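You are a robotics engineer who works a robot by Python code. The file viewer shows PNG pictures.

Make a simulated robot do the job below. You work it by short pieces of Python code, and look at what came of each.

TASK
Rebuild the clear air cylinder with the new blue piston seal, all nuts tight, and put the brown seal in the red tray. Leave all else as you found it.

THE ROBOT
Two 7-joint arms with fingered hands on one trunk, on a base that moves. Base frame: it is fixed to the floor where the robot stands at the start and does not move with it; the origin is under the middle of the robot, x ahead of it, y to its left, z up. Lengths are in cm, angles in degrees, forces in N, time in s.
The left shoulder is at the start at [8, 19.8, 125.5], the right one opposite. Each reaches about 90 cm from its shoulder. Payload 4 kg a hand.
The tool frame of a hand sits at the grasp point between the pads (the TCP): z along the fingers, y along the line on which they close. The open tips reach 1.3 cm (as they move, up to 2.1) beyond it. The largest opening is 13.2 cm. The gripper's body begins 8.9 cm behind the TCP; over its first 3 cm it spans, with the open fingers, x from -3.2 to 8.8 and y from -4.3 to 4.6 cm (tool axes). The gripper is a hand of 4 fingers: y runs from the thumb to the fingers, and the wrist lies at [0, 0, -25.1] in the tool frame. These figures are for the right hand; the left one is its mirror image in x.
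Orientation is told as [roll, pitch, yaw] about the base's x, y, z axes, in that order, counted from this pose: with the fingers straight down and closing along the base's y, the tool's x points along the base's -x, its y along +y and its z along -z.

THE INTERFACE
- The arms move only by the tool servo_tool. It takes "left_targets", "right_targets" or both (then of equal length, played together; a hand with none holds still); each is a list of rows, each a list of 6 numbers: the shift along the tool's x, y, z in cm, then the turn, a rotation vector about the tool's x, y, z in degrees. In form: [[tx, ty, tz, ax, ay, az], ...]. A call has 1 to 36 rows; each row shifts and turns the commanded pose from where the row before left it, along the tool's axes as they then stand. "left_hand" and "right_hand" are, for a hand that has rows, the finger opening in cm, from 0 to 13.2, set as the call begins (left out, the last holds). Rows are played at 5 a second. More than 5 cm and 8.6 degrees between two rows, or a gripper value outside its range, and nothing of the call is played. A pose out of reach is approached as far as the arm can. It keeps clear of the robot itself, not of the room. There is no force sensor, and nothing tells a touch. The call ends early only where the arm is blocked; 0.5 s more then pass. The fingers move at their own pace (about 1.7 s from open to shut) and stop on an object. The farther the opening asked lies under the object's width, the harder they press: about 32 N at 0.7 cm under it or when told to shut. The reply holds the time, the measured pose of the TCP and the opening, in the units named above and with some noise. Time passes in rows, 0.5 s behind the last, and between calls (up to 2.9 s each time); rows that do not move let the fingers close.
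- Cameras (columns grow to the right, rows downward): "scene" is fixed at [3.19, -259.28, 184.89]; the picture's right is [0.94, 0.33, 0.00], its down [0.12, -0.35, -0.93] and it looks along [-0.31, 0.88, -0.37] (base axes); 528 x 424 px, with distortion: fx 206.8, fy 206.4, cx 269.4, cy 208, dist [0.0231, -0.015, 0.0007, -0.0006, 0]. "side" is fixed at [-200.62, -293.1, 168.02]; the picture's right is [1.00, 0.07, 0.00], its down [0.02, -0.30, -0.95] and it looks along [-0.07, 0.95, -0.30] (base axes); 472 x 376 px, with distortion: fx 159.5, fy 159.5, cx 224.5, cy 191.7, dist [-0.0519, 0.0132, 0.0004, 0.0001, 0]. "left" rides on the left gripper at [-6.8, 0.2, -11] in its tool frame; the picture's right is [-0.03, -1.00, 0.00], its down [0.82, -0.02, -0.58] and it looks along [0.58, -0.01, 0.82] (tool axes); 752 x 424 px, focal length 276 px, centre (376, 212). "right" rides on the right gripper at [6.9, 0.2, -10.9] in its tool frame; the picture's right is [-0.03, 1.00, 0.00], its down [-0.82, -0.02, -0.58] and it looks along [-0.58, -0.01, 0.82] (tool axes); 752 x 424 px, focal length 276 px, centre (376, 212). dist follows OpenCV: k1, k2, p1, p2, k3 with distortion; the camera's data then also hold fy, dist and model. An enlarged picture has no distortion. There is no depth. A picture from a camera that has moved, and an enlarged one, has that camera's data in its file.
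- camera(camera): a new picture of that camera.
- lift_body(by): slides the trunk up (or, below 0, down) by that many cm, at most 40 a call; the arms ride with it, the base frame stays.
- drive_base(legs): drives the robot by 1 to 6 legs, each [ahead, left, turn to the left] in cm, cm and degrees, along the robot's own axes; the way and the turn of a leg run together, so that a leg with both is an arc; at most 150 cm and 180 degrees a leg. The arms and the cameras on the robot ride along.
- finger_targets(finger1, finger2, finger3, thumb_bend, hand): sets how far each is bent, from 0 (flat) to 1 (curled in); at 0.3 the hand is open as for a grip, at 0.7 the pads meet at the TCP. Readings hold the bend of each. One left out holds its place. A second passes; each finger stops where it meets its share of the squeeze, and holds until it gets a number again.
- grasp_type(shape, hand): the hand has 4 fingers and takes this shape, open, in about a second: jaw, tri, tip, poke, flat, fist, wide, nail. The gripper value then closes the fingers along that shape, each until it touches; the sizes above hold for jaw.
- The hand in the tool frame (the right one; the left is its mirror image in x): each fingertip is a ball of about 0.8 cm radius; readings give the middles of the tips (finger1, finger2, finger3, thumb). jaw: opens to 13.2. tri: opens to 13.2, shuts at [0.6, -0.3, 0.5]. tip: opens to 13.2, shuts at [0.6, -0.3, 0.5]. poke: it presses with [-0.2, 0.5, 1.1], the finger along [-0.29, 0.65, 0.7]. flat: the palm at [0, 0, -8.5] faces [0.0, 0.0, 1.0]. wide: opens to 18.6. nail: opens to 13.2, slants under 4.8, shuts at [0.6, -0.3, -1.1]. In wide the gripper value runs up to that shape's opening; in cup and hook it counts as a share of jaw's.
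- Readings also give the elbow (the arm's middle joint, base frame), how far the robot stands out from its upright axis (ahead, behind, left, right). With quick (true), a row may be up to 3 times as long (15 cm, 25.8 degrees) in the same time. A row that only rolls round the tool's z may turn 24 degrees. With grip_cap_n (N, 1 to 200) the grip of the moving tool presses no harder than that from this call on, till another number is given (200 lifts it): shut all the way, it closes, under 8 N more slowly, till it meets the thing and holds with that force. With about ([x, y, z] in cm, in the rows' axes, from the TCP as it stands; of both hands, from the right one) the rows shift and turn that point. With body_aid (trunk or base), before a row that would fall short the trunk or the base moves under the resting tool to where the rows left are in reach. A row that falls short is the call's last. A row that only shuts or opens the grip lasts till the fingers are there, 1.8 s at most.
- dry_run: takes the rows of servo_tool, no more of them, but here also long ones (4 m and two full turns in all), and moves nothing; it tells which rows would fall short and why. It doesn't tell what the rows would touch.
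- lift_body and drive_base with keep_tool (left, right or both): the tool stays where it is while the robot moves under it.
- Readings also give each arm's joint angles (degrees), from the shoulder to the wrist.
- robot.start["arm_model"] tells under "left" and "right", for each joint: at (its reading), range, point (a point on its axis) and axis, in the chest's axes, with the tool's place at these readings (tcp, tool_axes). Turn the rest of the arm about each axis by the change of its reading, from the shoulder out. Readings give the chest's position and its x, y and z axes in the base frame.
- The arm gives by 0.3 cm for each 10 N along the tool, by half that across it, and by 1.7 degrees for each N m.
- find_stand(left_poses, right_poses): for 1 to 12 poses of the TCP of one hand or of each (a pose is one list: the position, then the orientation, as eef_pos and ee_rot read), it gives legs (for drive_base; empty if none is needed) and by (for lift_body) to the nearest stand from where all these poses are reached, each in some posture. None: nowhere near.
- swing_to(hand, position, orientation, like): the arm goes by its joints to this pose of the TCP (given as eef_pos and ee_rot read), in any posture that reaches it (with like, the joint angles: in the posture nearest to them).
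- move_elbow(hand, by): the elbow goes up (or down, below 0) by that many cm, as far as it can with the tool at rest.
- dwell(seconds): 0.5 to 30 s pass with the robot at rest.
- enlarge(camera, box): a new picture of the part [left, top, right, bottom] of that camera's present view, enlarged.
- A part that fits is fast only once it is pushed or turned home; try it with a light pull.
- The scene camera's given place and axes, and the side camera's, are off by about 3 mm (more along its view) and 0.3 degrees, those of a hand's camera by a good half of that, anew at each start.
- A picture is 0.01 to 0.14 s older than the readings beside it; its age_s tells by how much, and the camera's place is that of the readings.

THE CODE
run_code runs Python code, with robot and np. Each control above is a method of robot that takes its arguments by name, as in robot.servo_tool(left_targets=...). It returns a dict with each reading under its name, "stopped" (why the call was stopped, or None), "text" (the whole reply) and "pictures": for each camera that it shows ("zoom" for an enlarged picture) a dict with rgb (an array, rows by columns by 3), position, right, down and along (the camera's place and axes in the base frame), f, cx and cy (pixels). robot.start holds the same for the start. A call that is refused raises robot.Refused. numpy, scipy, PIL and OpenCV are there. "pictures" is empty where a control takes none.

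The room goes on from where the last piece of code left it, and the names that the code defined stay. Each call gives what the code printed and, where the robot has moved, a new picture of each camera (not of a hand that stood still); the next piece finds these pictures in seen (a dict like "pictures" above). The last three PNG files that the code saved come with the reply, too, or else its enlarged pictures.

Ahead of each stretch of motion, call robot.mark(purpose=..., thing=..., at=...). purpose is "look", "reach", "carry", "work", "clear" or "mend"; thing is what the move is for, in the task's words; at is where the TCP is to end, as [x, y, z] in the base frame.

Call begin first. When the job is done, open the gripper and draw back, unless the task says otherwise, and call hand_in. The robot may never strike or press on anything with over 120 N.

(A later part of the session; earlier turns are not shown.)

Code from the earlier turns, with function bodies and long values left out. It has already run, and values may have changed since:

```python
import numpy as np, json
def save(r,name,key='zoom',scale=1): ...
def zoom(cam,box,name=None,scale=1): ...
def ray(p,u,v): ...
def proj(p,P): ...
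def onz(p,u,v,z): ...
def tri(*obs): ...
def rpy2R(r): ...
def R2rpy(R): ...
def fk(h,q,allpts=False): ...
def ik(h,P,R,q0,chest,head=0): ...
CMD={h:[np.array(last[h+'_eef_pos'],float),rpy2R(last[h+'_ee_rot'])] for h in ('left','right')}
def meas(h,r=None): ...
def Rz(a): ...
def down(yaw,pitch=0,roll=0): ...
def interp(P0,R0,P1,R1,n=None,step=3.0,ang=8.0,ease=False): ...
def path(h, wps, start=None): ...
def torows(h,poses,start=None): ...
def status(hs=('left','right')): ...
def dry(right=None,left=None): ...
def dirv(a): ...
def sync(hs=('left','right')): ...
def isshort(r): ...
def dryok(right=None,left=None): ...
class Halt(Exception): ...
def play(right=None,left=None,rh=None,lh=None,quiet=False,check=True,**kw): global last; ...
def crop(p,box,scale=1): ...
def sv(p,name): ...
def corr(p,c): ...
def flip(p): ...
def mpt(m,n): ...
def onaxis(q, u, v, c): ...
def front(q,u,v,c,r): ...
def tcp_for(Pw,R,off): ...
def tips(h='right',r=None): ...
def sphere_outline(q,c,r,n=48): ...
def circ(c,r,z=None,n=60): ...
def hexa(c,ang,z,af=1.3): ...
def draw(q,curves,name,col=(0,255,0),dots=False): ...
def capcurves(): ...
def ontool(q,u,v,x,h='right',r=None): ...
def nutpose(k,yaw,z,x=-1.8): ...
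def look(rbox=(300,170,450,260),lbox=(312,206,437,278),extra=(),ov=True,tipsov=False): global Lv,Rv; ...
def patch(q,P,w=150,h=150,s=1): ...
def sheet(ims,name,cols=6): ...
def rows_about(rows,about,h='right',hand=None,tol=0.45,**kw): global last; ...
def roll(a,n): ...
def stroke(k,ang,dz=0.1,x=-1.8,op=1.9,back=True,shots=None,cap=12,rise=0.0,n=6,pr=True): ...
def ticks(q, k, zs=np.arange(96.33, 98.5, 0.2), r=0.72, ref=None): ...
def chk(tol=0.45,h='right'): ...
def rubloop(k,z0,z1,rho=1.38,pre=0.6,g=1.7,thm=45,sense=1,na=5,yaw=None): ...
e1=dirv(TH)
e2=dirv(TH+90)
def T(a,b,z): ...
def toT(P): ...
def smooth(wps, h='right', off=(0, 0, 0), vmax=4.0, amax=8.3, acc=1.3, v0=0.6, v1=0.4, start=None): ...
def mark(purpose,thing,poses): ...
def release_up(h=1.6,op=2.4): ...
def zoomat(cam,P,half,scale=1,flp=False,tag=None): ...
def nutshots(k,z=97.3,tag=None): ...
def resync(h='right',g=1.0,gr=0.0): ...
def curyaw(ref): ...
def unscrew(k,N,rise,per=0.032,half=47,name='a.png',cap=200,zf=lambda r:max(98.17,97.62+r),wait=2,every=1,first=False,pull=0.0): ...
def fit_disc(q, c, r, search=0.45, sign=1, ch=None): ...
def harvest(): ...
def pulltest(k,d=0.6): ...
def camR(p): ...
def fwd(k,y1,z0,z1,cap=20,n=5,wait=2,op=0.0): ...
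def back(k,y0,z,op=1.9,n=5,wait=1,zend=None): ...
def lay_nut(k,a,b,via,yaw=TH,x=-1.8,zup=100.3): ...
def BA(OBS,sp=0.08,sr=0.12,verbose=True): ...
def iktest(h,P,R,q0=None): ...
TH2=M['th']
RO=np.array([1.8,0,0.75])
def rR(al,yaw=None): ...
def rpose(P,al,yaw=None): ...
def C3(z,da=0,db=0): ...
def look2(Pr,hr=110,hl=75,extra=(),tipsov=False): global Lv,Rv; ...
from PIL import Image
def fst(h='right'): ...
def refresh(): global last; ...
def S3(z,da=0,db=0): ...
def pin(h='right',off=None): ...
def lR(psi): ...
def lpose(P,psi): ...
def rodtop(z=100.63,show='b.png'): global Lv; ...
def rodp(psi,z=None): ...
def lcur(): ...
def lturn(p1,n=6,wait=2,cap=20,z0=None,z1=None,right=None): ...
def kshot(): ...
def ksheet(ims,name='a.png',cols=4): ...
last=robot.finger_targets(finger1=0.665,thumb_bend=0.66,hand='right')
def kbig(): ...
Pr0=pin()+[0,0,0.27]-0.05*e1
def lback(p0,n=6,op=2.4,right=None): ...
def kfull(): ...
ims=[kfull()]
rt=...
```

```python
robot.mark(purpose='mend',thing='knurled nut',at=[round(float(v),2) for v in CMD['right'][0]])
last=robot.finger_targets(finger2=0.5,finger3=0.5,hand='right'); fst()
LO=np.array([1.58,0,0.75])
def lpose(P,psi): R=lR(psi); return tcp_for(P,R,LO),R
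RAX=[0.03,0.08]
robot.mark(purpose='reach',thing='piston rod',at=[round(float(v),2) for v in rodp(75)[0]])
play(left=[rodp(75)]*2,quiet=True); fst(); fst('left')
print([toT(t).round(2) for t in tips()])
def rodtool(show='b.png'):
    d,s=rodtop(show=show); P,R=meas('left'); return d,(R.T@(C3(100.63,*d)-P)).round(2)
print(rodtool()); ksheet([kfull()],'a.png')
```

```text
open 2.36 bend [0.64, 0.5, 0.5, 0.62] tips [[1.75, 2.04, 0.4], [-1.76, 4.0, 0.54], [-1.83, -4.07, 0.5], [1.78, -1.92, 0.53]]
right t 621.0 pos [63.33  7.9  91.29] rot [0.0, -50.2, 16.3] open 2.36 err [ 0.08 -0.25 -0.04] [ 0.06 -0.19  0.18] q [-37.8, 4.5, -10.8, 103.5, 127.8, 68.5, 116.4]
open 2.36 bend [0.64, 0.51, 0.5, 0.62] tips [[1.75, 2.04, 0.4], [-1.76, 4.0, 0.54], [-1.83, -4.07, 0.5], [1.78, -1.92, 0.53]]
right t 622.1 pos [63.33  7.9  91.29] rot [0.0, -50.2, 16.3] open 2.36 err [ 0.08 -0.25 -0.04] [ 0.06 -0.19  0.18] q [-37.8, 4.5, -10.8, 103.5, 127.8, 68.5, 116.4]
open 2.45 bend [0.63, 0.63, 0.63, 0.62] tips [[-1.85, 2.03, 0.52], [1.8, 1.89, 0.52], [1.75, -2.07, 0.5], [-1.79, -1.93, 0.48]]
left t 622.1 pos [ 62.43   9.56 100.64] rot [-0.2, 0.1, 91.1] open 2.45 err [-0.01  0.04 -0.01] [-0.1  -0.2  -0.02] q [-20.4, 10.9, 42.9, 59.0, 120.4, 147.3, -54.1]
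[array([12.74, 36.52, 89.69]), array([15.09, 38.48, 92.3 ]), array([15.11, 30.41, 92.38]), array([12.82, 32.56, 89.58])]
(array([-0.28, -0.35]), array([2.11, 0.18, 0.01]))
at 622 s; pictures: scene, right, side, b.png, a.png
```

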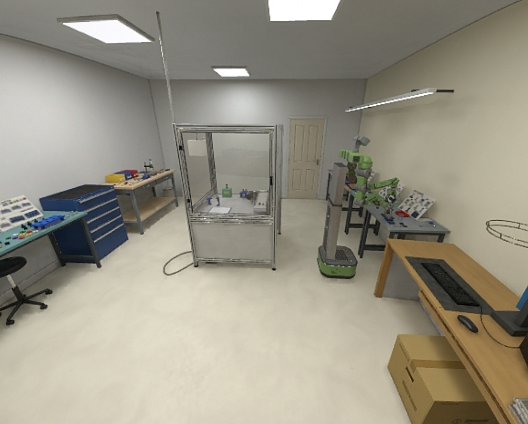

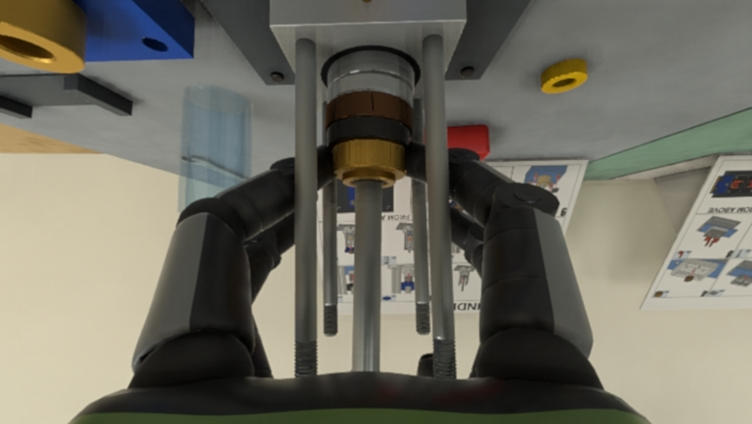

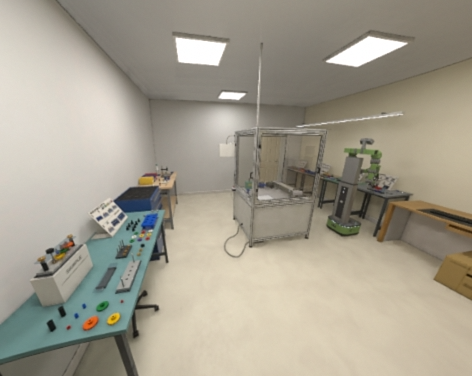

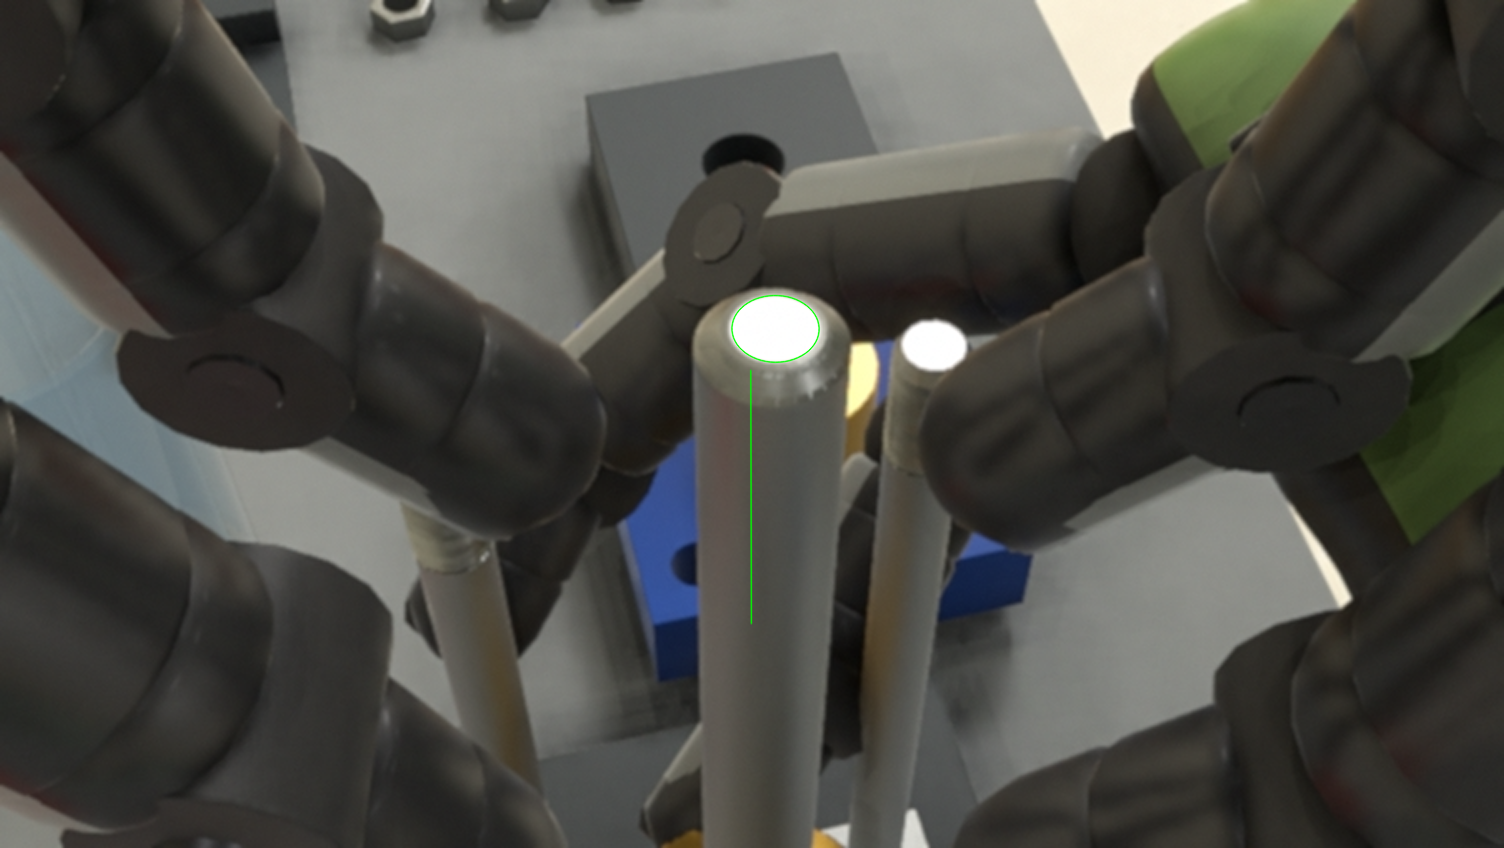

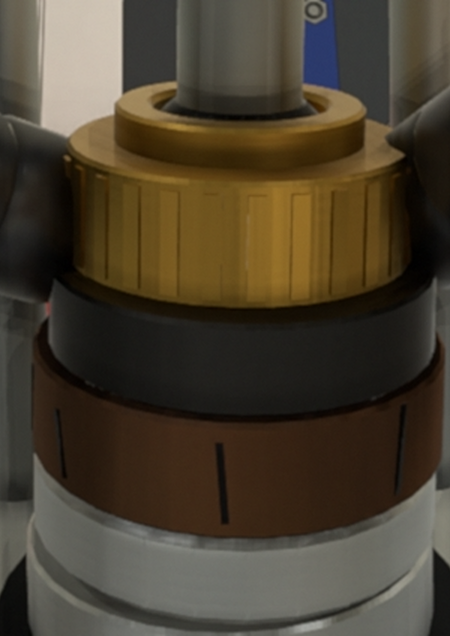

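```python
WANT=np.array([1.62,0.08])
def lcentre(tol=0.13,show=None):
    global RAX
    d,t=rodtool(show); err=t[:2]-WANT
    if np.linalg.norm(err)>1.0: print(d,t); raise Halt('rod far off')
    if np.linalg.norm(err)>tol:
        w=CMD['left'][1]@np.r_[err,0]; RAX=[RAX[0]+w@e1,RAX[1]+w@e2]
        play(left=[rodp(lcur())],quiet=True,check=False)
        d,t=rodtool(show)
    return d,t
def lturn2(p1,n=6,wait=2,cap=24,home=(0.03,0.05),g=0.6):
    global RAX
    p0=lcur(); A0=np.array(RAX); A1=A0+g*(np.array(home)-A0); ps=[tuple(CMD['left'])]*wait
    for i in range(1,n+1):
        RAX=list(A0+(A1-A0)*i/n); ps.append(rodp(p0+(p1-p0)*i/n))
    play(left=ps,lh=0.0,grip_cap_n=cap,quick=True,quiet=True,check=False)
    e=meas('left')[0]-CMD['left'][0]
    if np.linalg.norm(e)>0.7: status(); raise Halt('left pose error')
    ft=last['left_fingertips']; return e.round(2),round(ft[1][1]-ft[2][1],2)
robot.mark(purpose='work',thing='knurled nut',at=[round(float(v),2) for v in rodp(-40)[0]])
ims=[kfull()]
for i in range(2):
    print(lcentre(show='b.png')); r=lturn2(-40); print(r); ims.append(kfull())
    print(lback(75))
    if r[1]<1.6: break
fst(); ksheet(ims,'a.png',3)
```

```text
(array([-0.46, -0.35]), array([ 1.67,  0.16, -0.13]))
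(array([ 0.04,  0.  , -0.16]), 2.19)
(array([-0.11,  0.04, -0.01]), 2.45)
(array([ 0.02, -0.01]), array([ 1.54,  0.17, -0.08]))
(array([-0.02,  0.01, -0.14]), 1.96)
(array([-0.12,  0.01,  0.11]), 2.37)
open 2.37 bend [0.63, 0.51, 0.5, 0.62] tips [[1.74, 1.87, 0.39], [-1.76, 4.0, 0.54], [-1.75, -4.16, 0.5], [1.85, -1.96, 0.51]]
right t 634.3 pos [63.36  8.1  91.24] rot [0.1, -50.1, 16.3] open 2.37 err [ 0.11 -0.05 -0.09] [ 0.09 -0.08  0.26] q [-37.8, 4.3, -10.3, 104.8, 127.8, 70.0, 114.8]
at 634 s; pictures: scene, side, b.png, a.png
```

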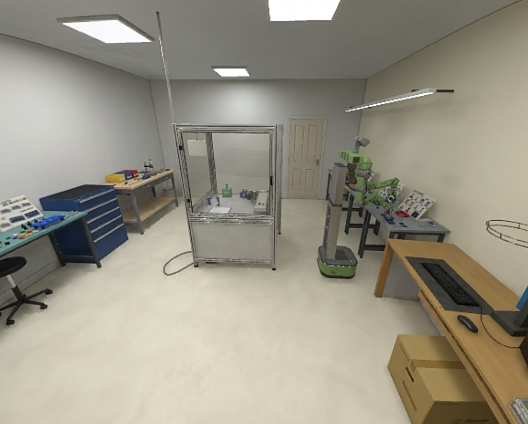

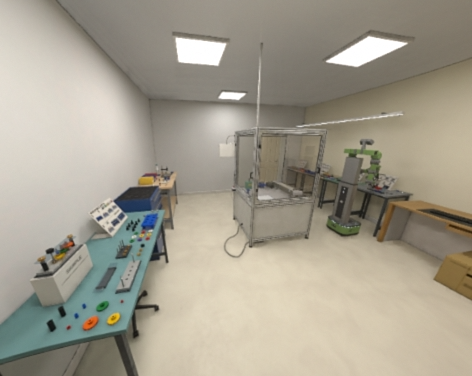

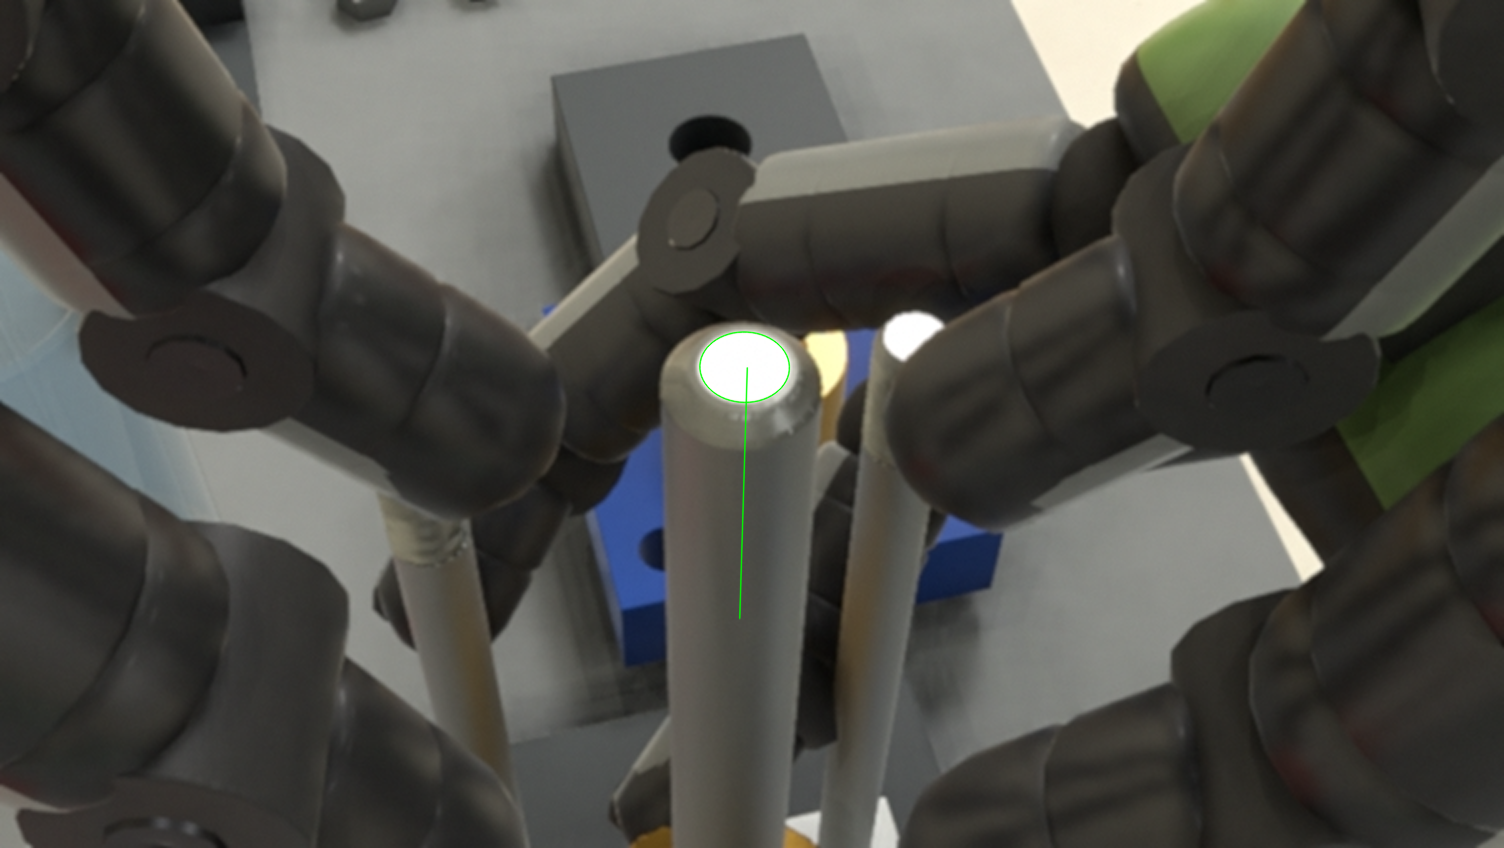

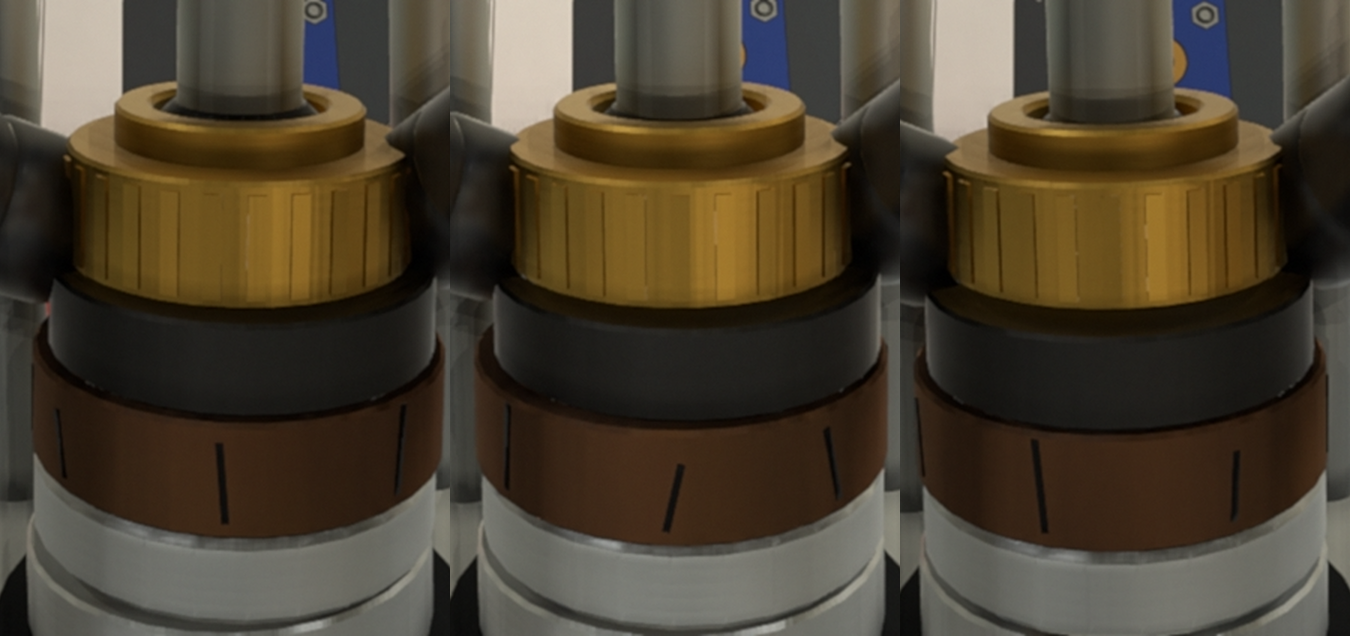

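```python
def spin(N,p0=76,p1=-42,dz=0.05,cap=24,every=1):
    global Pr0
    ims=[]
    for i in range(N):
        c=lcentre(tol=0.17); r=lturn2(p1,cap=cap)
        if i%every==every-1: ims.append(kfull())
        Pr0=pin()+[0,0,dz]
        b=lback(p0,right=[rpose(Pr0,50)] if dz else None)
        print(i,c[0],c[1],r,b,last['right_opening'],(meas('right')[0]-CMD['right'][0]).round(2))
        if r[1]<1.6: print('slipped'); break
    return ims
robot.mark(purpose='work',thing='knurled nut',at=[round(float(v),2) for v in rodp(-42)[0]])
ims=spin(5); fst(); ksheet([i.resize((360,509),Image.LANCZOS) for i in ims],'a.png',5)
```

```text
0 [0.17 0.17] [ 1.76  0.23 -0.12] (array([ 0.01,  0.05, -0.11]), 2.14) (array([-0.08,  0.15,  0.02]), 2.26) 2.41 [ 0.22  0.05 -0.06]
1 [-0.46  0.21] [ 1.59  0.25 -0.05] (array([-0.02, -0.01, -0.2 ]), 1.96) (array([ 0.13,  0.07, -0.13]), 2.36) 2.4 [ 0.23  0.06 -0.05]
2 [-0.4   0.27] [ 1.37 -0.18 -0.1 ] (array([-0.01, -0.05, -0.14]), 2.09) (array([ 0.02, -0.11, -0.08]), 2.36) 2.4 [ 0.24 -0.03 -0.12]
3 [-0.38  0.28] [1.67 0.14 0.01] (array([-0.09,  0.  , -0.13]), 2.03) (array([-0.01, -0.03, -0.02]), 2.43) 2.4 [ 0.13  0.01 -0.  ]
4 [-0.69  0.3 ] [ 1.54  0.24 -0.03] (array([-0.01,  0.06, -0.02]), 2.17) (array([0.09, 0.05, 0.09]), 2.43) 2.4 [ 0.2  -0.09 -0.11]
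open 2.4 bend [0.63, 0.51, 0.5, 0.62] tips [[1.8, 1.98, 0.52], [-1.76, 4.0, 0.54], [-1.75, -4.16, 0.5], [1.79, -1.86, 0.53]]
right t 663.7 pos [63.45  8.06 91.47] rot [0.0, -50.2, 16.3] open 2.4 err [ 0.2  -0.09 -0.11] [ 0.06 -0.19  0.18] q [-37.8, 4.4, -10.0, 105.2, 127.7, 70.7, 114.3]
at 664 s; pictures: scene, side, a.png
```

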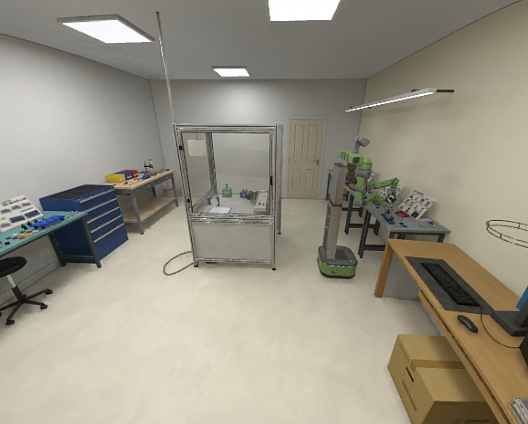

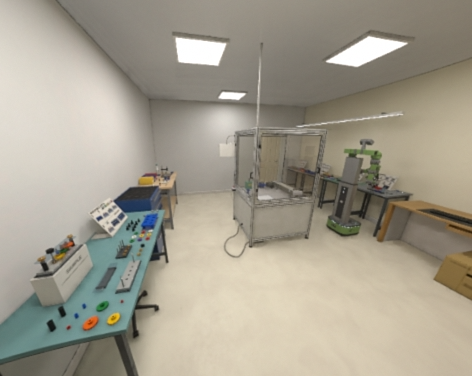

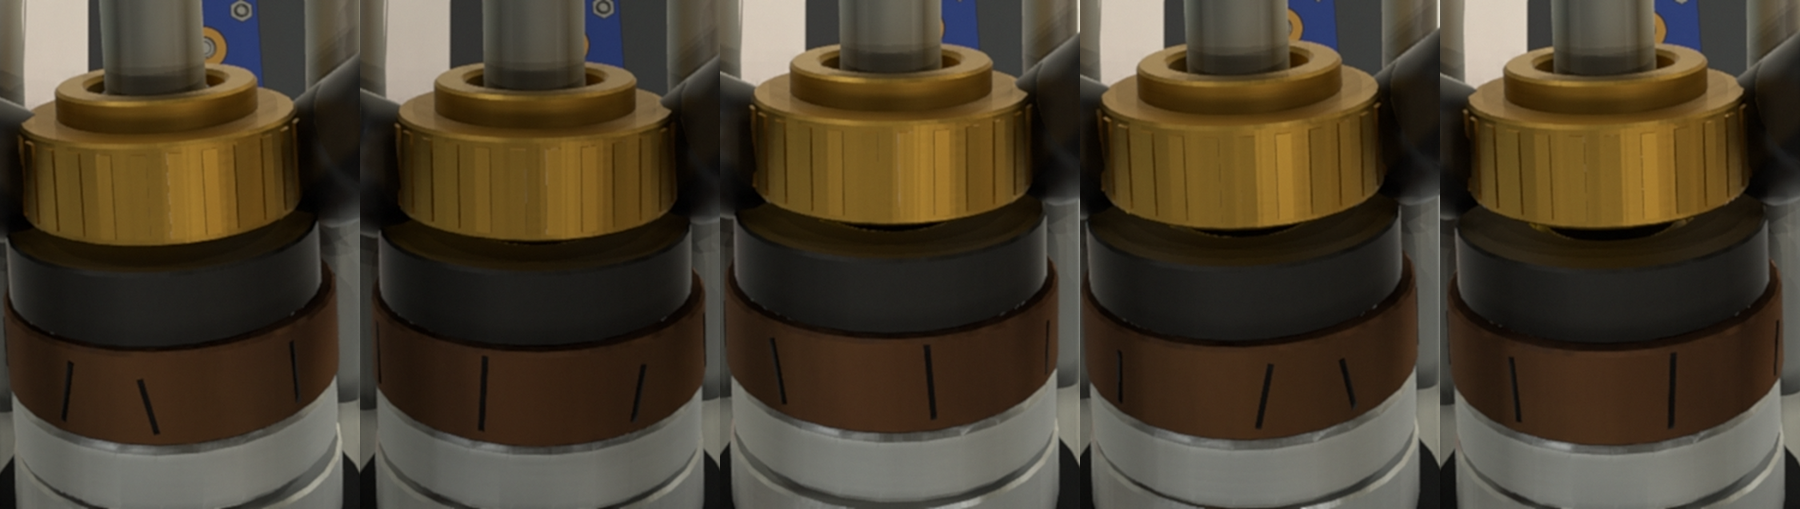

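```python
def lturn2(p1,n=6,wait=2,cap=24,home=(0.03,0.05),g=0.6,rshift=None):
    global RAX
    p0=lcur(); A0=np.array(RAX); A1=A0+g*(np.array(home)-A0); ps=[tuple(CMD['left'])]*wait
    for i in range(1,n+1):
        RAX=list(A0+(A1-A0)*i/n); ps.append(rodp(p0+(p1-p0)*i/n))
    pr=None
    if rshift is not None:
        P,R=CMD['right']; pr=[(P,R)]*wait+[(P+np.array(rshift)*i/n,R) for i in range(1,n+1)]
    kw={} if cap is None else dict(grip_cap_n=cap)
    play(left=ps,right=pr,lh=0.0,quick=True,quiet=True,check=False,**kw)
    e=meas('left')[0]-CMD['left'][0]
    if np.linalg.norm(e)>0.7: status(); raise Halt('left pose error')
    ft=last['left_fingertips']; return e.round(2),round(ft[1][1]-ft[2][1],2)
robot.mark(purpose='work',thing='knurled nut',at=[round(float(v),2) for v in rodp(-42)[0]])
print(lcentre(tol=0.17)); print(lturn2(-42,cap=None,g=0.9,rshift=-0.4*e1+[0,0,0.05])); im0=kfull(); print(lback(76)); fst()
ims=[im0]+spin(2,dz=0.07); fst(); ksheet(ims,'a.png',3)
```

```text
(array([-0.65,  0.27]), array([ 1.39,  0.03, -0.09]))
(array([-0.03,  0.11, -0.01]), 0.81)
(array([0.14, 0.03, 0.05]), 2.4)
open 2.55 bend [0.63, 0.51, 0.5, 0.62] tips [[1.75, 1.98, 0.43], [-1.76, 4.0, 0.54], [-1.75, -4.16, 0.5], [1.77, -2.12, 0.45]]
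right t 669.8 pos [63.09  8.02 91.65] rot [0.0, -50.3, 16.6] open 2.55 err [ 0.23 -0.01  0.02] [ 0.08 -0.29  0.48] q [-38.0, 3.6, -9.4, 107.1, 127.6, 72.4, 112.6]
0 [ 0.86 -0.03] [ 1.75 -0.24 -0.07] (array([ 0.04, -0.07, -0.08]), 2.14) (array([ 0.04, -0.01, -0.12]), 2.33) 2.6 [ 0.23 -0.1  -0.03]
1 [ 0.25 -0.05] [ 1.75  0.07 -0.11] (array([0.08, 0.06, 0.  ]), 2.05) (array([0.14, 0.04, 0.03]), 2.33) 2.65 [ 0.3  -0.16 -0.  ]
open 2.65 bend [0.63, 0.51, 0.5, 0.62] tips [[1.86, 2.1, 0.51], [-1.76, 4.0, 0.54], [-1.75, -4.16, 0.5], [1.68, -2.15, 0.58]]
right t 681.3 pos [63.16  7.87 91.77] rot [0.1, -50.3, 16.5] open 2.65 err [ 0.3  -0.16 -0.  ] [ 0.15 -0.27  0.46] q [-38.1, 3.5, -9.4, 107.2, 127.5, 72.6, 112.6]
at 681 s; pictures: scene, right, left, side, a.png
```

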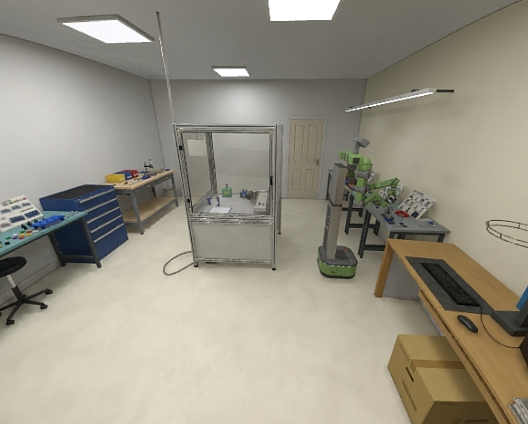

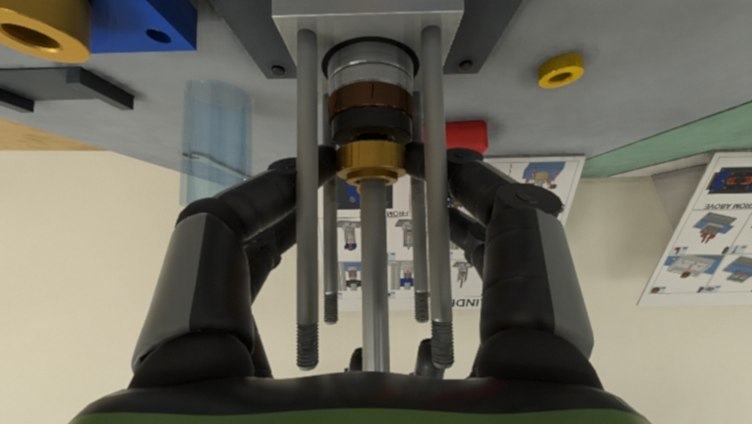

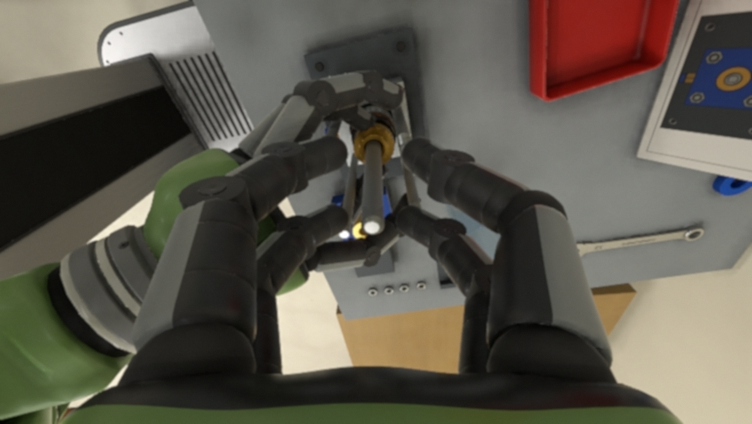

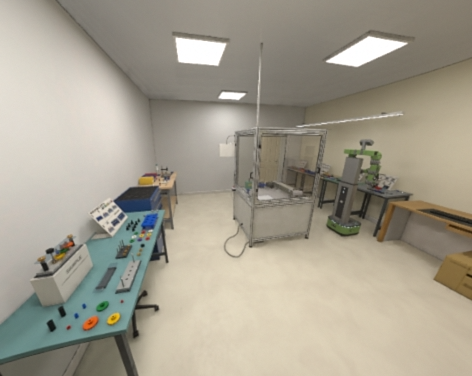

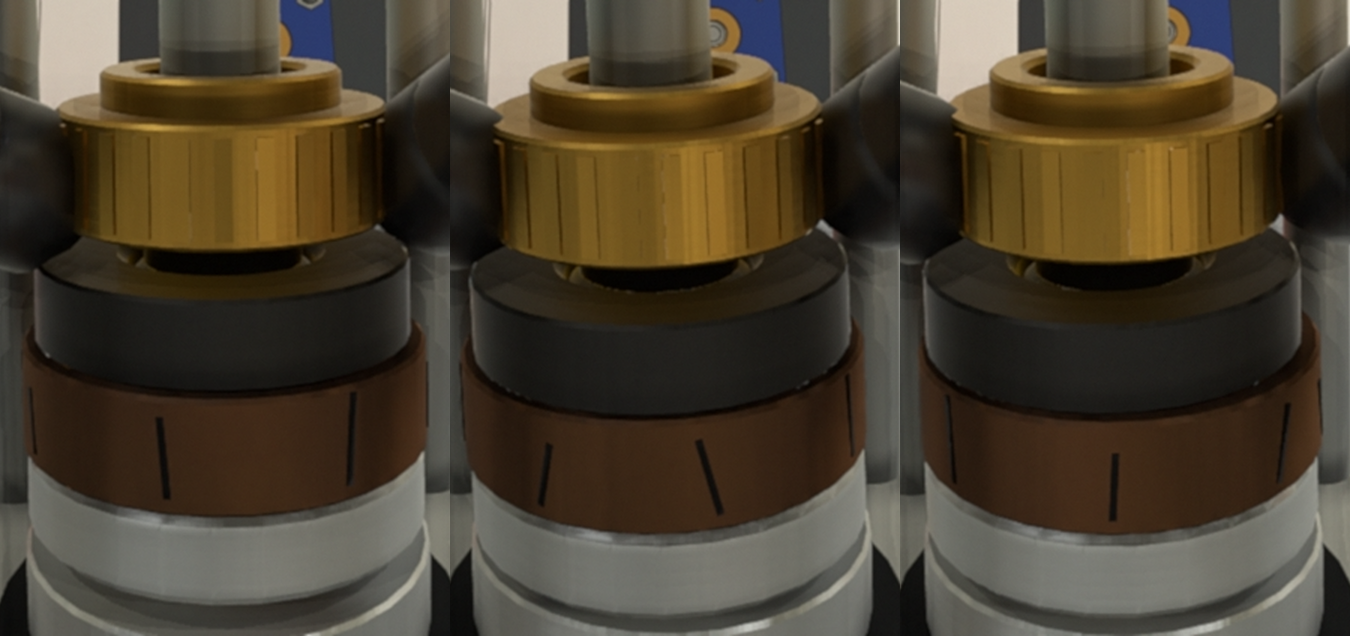

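```python
A=kfull()
Pr0=pin(); pr=[rpose(Pr0+[0,0,d],50) for d in (0.2,0.45,0.7)]
mark('work','knurled nut',pr)
play(right=pr); fst()
ksheet([A,kfull()],'a.png',2); print(rodtool())
```

```text
right t 682.3 pos [63.06  7.98 92.25] rot [0.1, -50.1, 16.4] open 2.68 err [ 0.2  -0.05 -0.22] [ 0.09 -0.08  0.36] q [-38.1, 3.3, -8.9, 108.0, 127.4, 73.8, 111.6]
open 2.68 bend [0.63, 0.51, 0.5, 0.62] tips [[1.86, 2.1, 0.51], [-1.76, 4.0, 0.54], [-1.75, -4.16, 0.5], [1.76, -2.25, 0.47]]
right t 682.3 pos [63.06  7.98 92.25] rot [0.1, -50.1, 16.4] open 2.68 err [ 0.2  -0.05 -0.22] [ 0.09 -0.08  0.36] q [-38.1, 3.3, -8.9, 108.0, 127.4, 73.8, 111.6]
(array([0.03, 0.12]), array([ 1.58,  0.14, -0.02]))
at 682 s; pictures: scene, right, side, a.png, b.png
```

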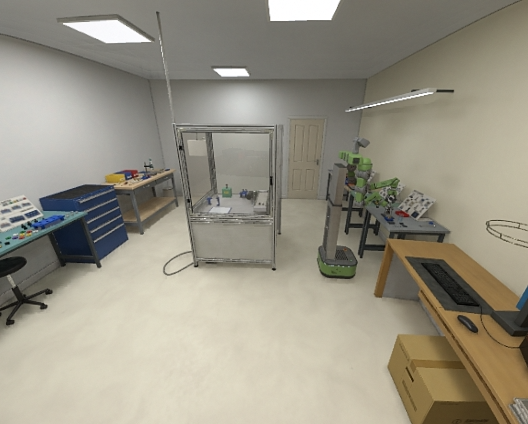

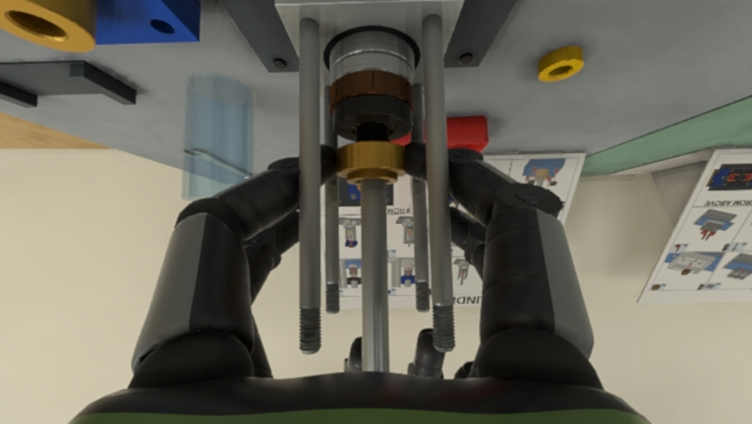

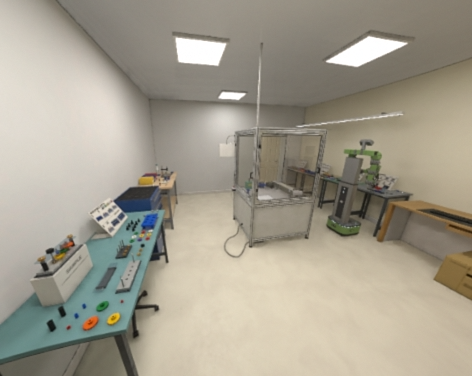

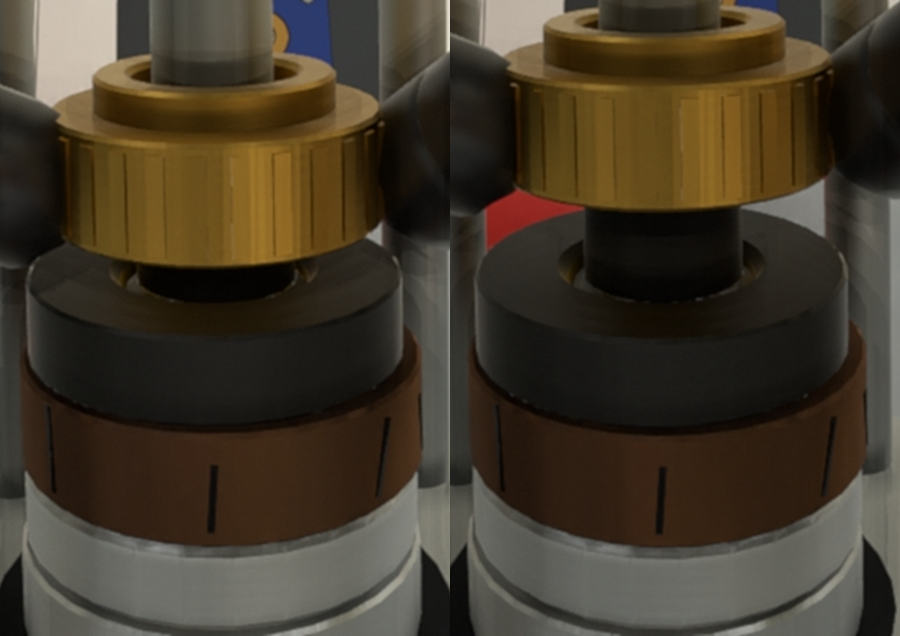

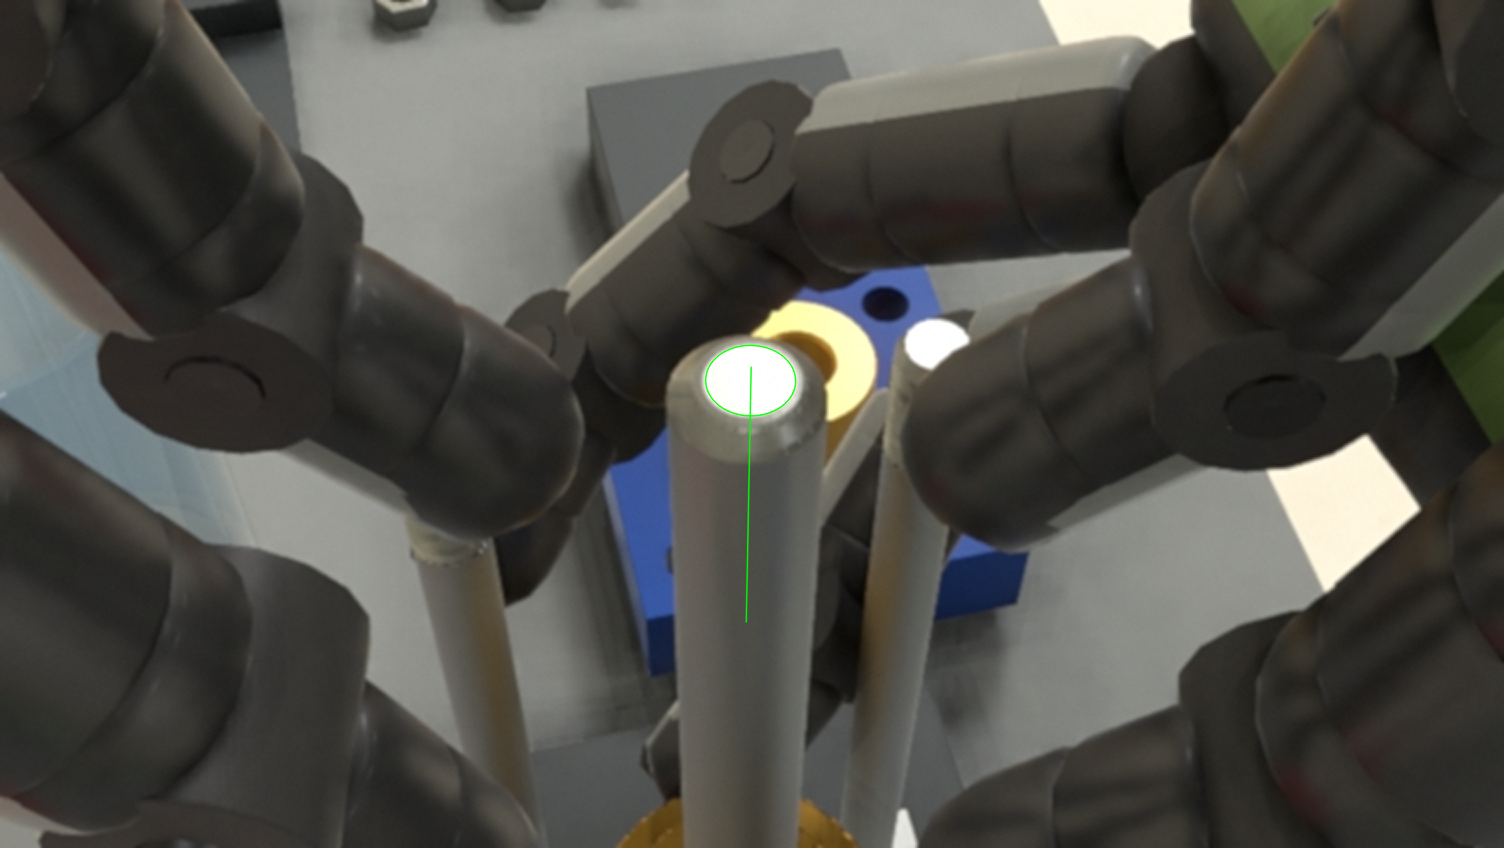

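```python
LOBS=(np.array([43.7,29.4,99.1]),rpy2R([0,40,131]))
psl=smooth([(C3(103.5,0.1,0.3),lR(77)),(C3(105.5,0.4,3.5),lR(80)),(T(13,45,106.5),down(TH2+88,5))],h='left',off=RO,vmax=3.5,v0=.8,v1=2.5,acc=1.2)
mark('clear','piston rod',psl); play(left=psl,quiet=True)
psl=smooth([(T(7,55,104),down(TH2+105,25)),(LOBS[0]+LOBS[1]@RO,LOBS[1])],h='left',off=RO,vmax=3.2,v0=2.0,v1=.5,acc=1.0)
resync(g=0.6)
P0=pin(); print(toT(P0))
KREF=(P0.copy(),zoomat('right',P0,120,2,True))
pr=smooth([(P0+[0,0,8.6],None)],off=RO,vmax=1.3,v0=.3,v1=.6,acc=0.4)
mark('carry','knurled nut',pr)
play(left=psl,right=pr,lh=13.2); fst()
Rv=zoomat('right',pin(),120,2,True); draw(Rv,[],'a.png')
Lv=zoomat('left',C3(94),130,2,True); draw(Lv,[],'b.png')
```

```text
[12.66 34.65 90.57]
right t 686.8 pos [ 62.75   8.06 101.02] rot [-0.1, -50.1, 16.1] open 2.59 err [-0.24  0.08 -0.01] [-0.03 -0.11 -0.1 ] q [-38.4, 3.9, -2.6, 117.4, 123.3, 92.4, 96.3]
left t 686.8 pos [43.55 29.52 99.05] rot [0.0, 39.9, 131.2] open 13.15 err [-0.15  0.12 -0.05] [0.08 0.07 0.2 ] q [39.7, -32.8, 69.3, 69.4, 164.0, 145.0, -58.5]
open 2.59 bend [0.63, 0.51, 0.5, 0.62] tips [[1.68, 2.02, 0.57], [-1.76, 4.0, 0.54], [-1.75, -4.16, 0.5], [1.72, -2.0, 0.54]]
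right t 686.8 pos [ 62.75   8.06 101.02] rot [-0.1, -50.1, 16.1] open 2.59 err [-0.24  0.08 -0.01] [-0.03 -0.11 -0.1 ] q [-38.4, 3.9, -2.6, 117.4, 123.3, 92.4, 96.3]
at 687 s; pictures: scene, right, left, side, a.png, b.png
```

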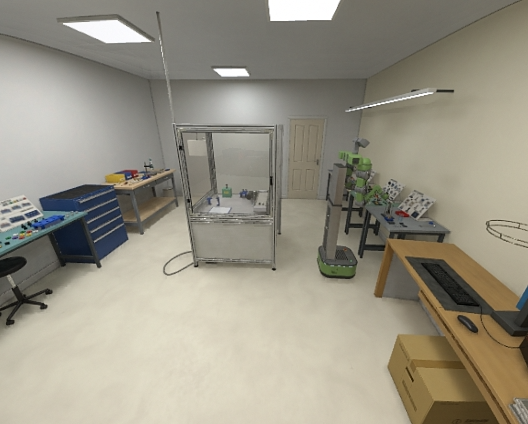

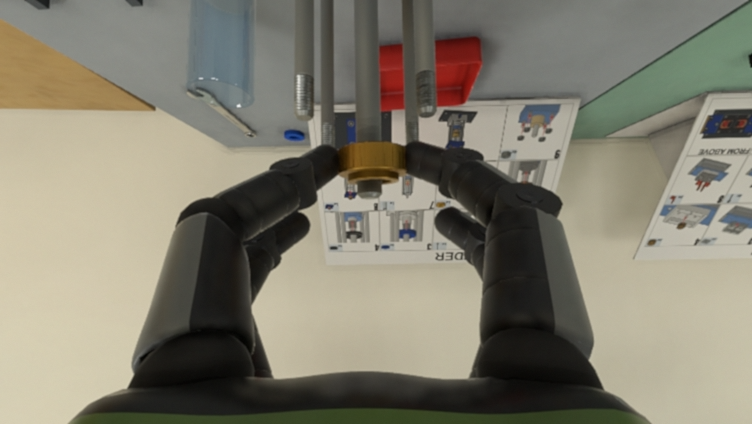

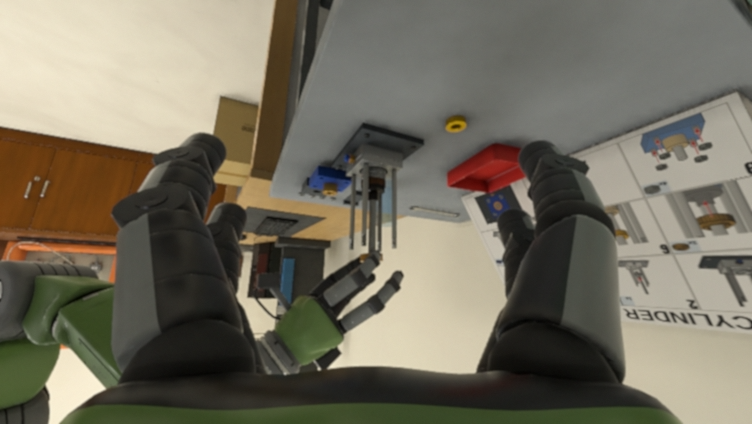

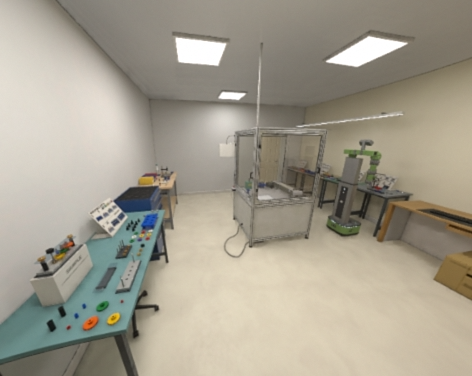

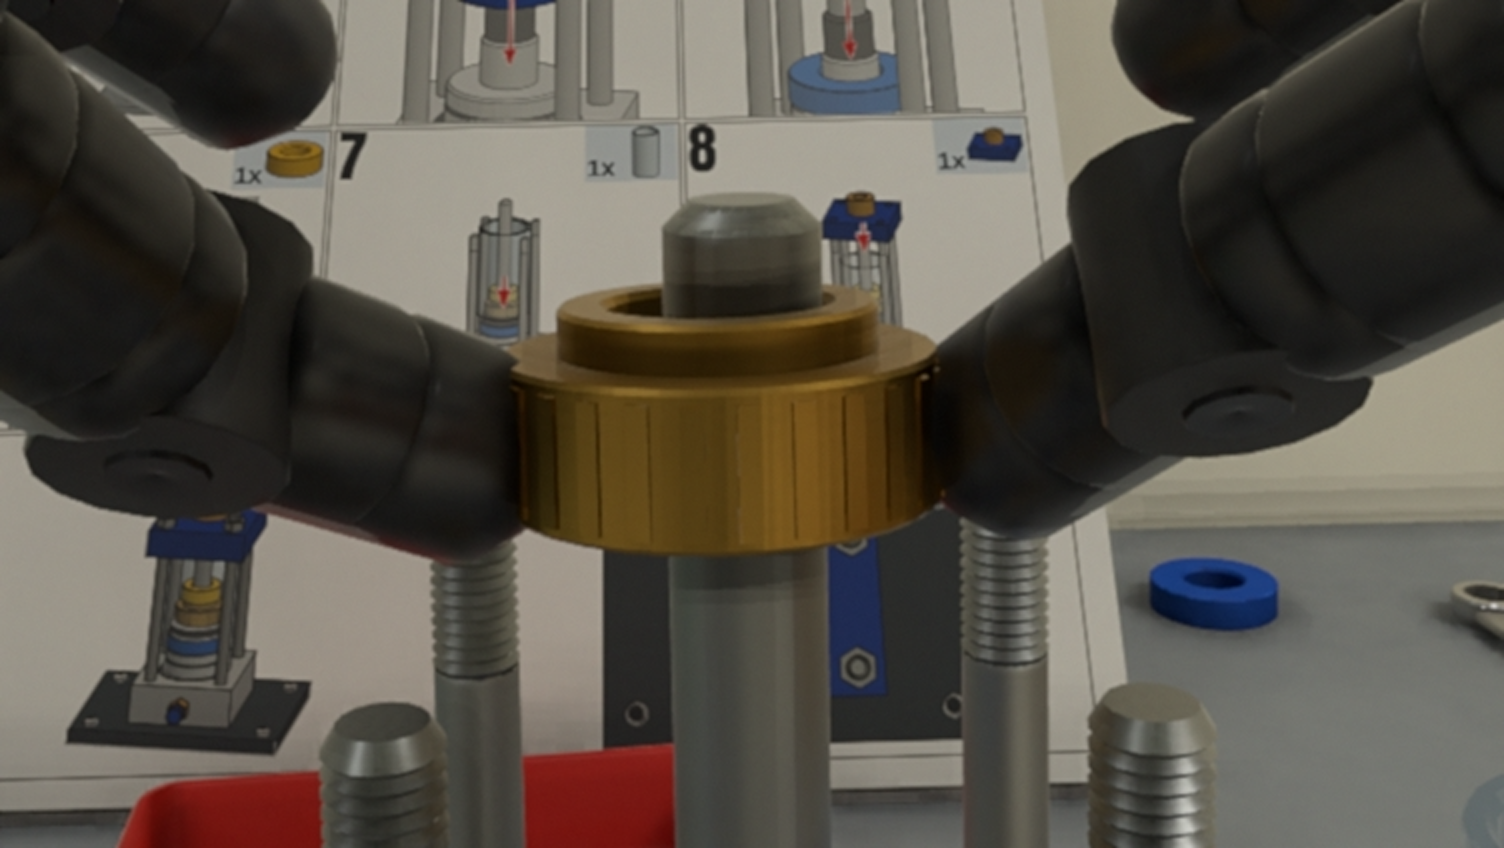

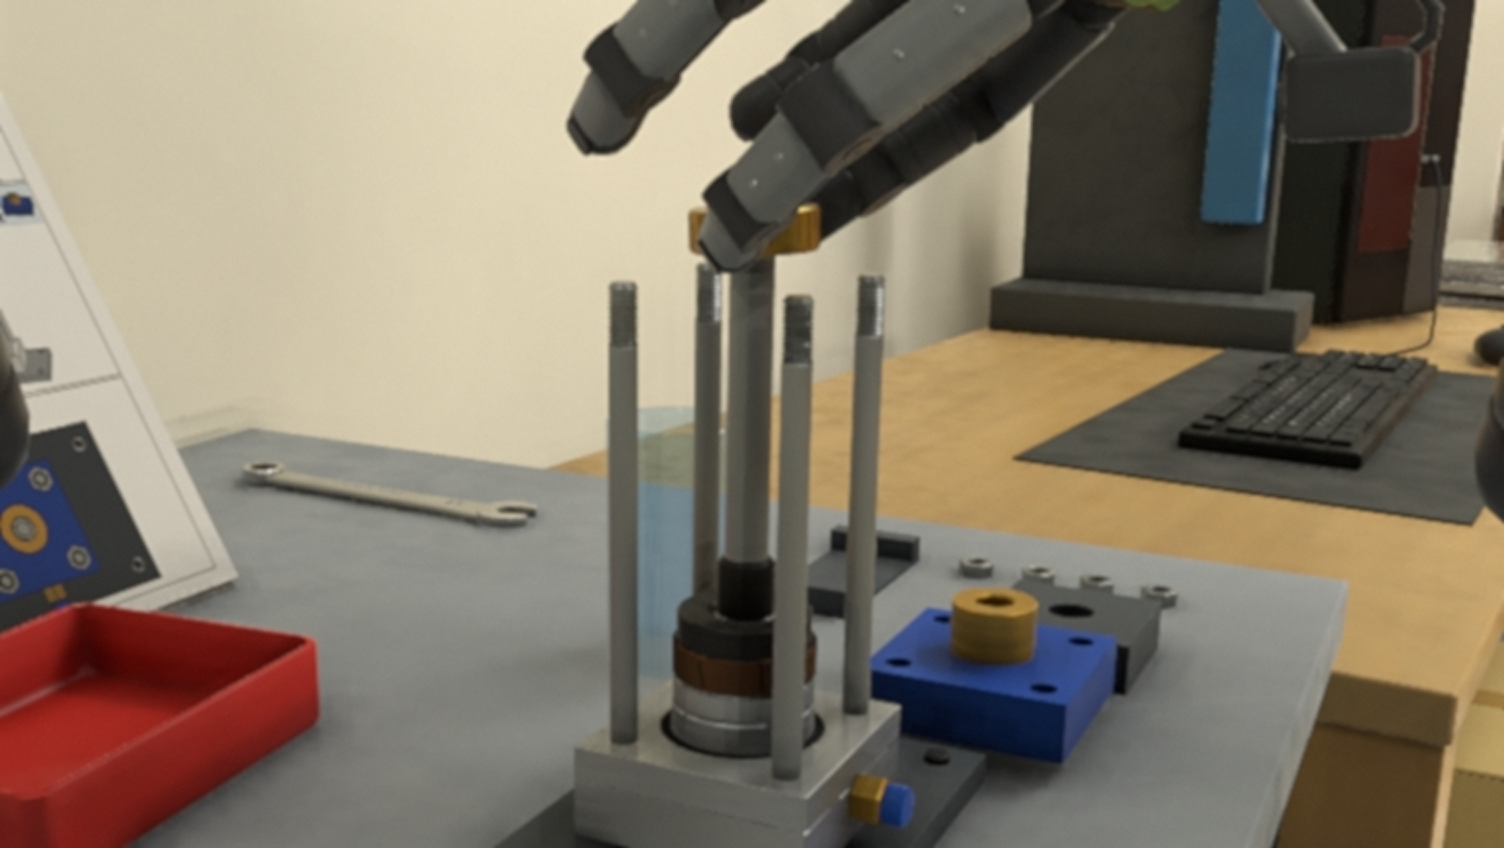

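```python
import inspect
status()
print(fst('right'))
print(toT(pin()), pin())
```

```text
left t 686.8 pos [43.55 29.52 99.05] rot [0.0, 39.9, 131.2] open 13.15 err [-0.15  0.12 -0.05] [0.08 0.07 0.2 ] q [39.7, -32.8, 69.3, 69.4, 164.0, 145.0, -58.5]
right t 686.8 pos [ 62.75   8.06 101.02] rot [-0.1, -50.1, 16.1] open 2.59 err [-0.24  0.08 -0.01] [-0.03 -0.11 -0.1 ] q [-38.4, 3.9, -2.6, 117.4, 123.3, 92.4, 96.3]
open 2.59 bend [0.63, 0.51, 0.5, 0.62] tips [[1.68, 2.02, 0.57], [-1.76, 4.0, 0.54], [-1.75, -4.16, 0.5], [1.72, -2.0, 0.54]]
right t 686.8 pos [ 62.75   8.06 101.02] rot [-0.1, -50.1, 16.1] open 2.59 err [-0.24  0.08 -0.01] [-0.03 -0.11 -0.1 ] q [-38.4, 3.9, -2.6, 117.4, 123.3, 92.4, 96.3]
None
[12.66 34.65 99.17] [62.43  7.82 99.17]
at 687 s; pictures: none, as the robot has not moved
```

```python
look2(pin(),110,75)
q=robot.camera(camera='right')['pictures']['right']
from PIL import Image
Image.fromarray(q['rgb']).resize((1504,848)).save('c.png')
```

```text
at 687 s; pictures: a.png, b.png, c.png
```

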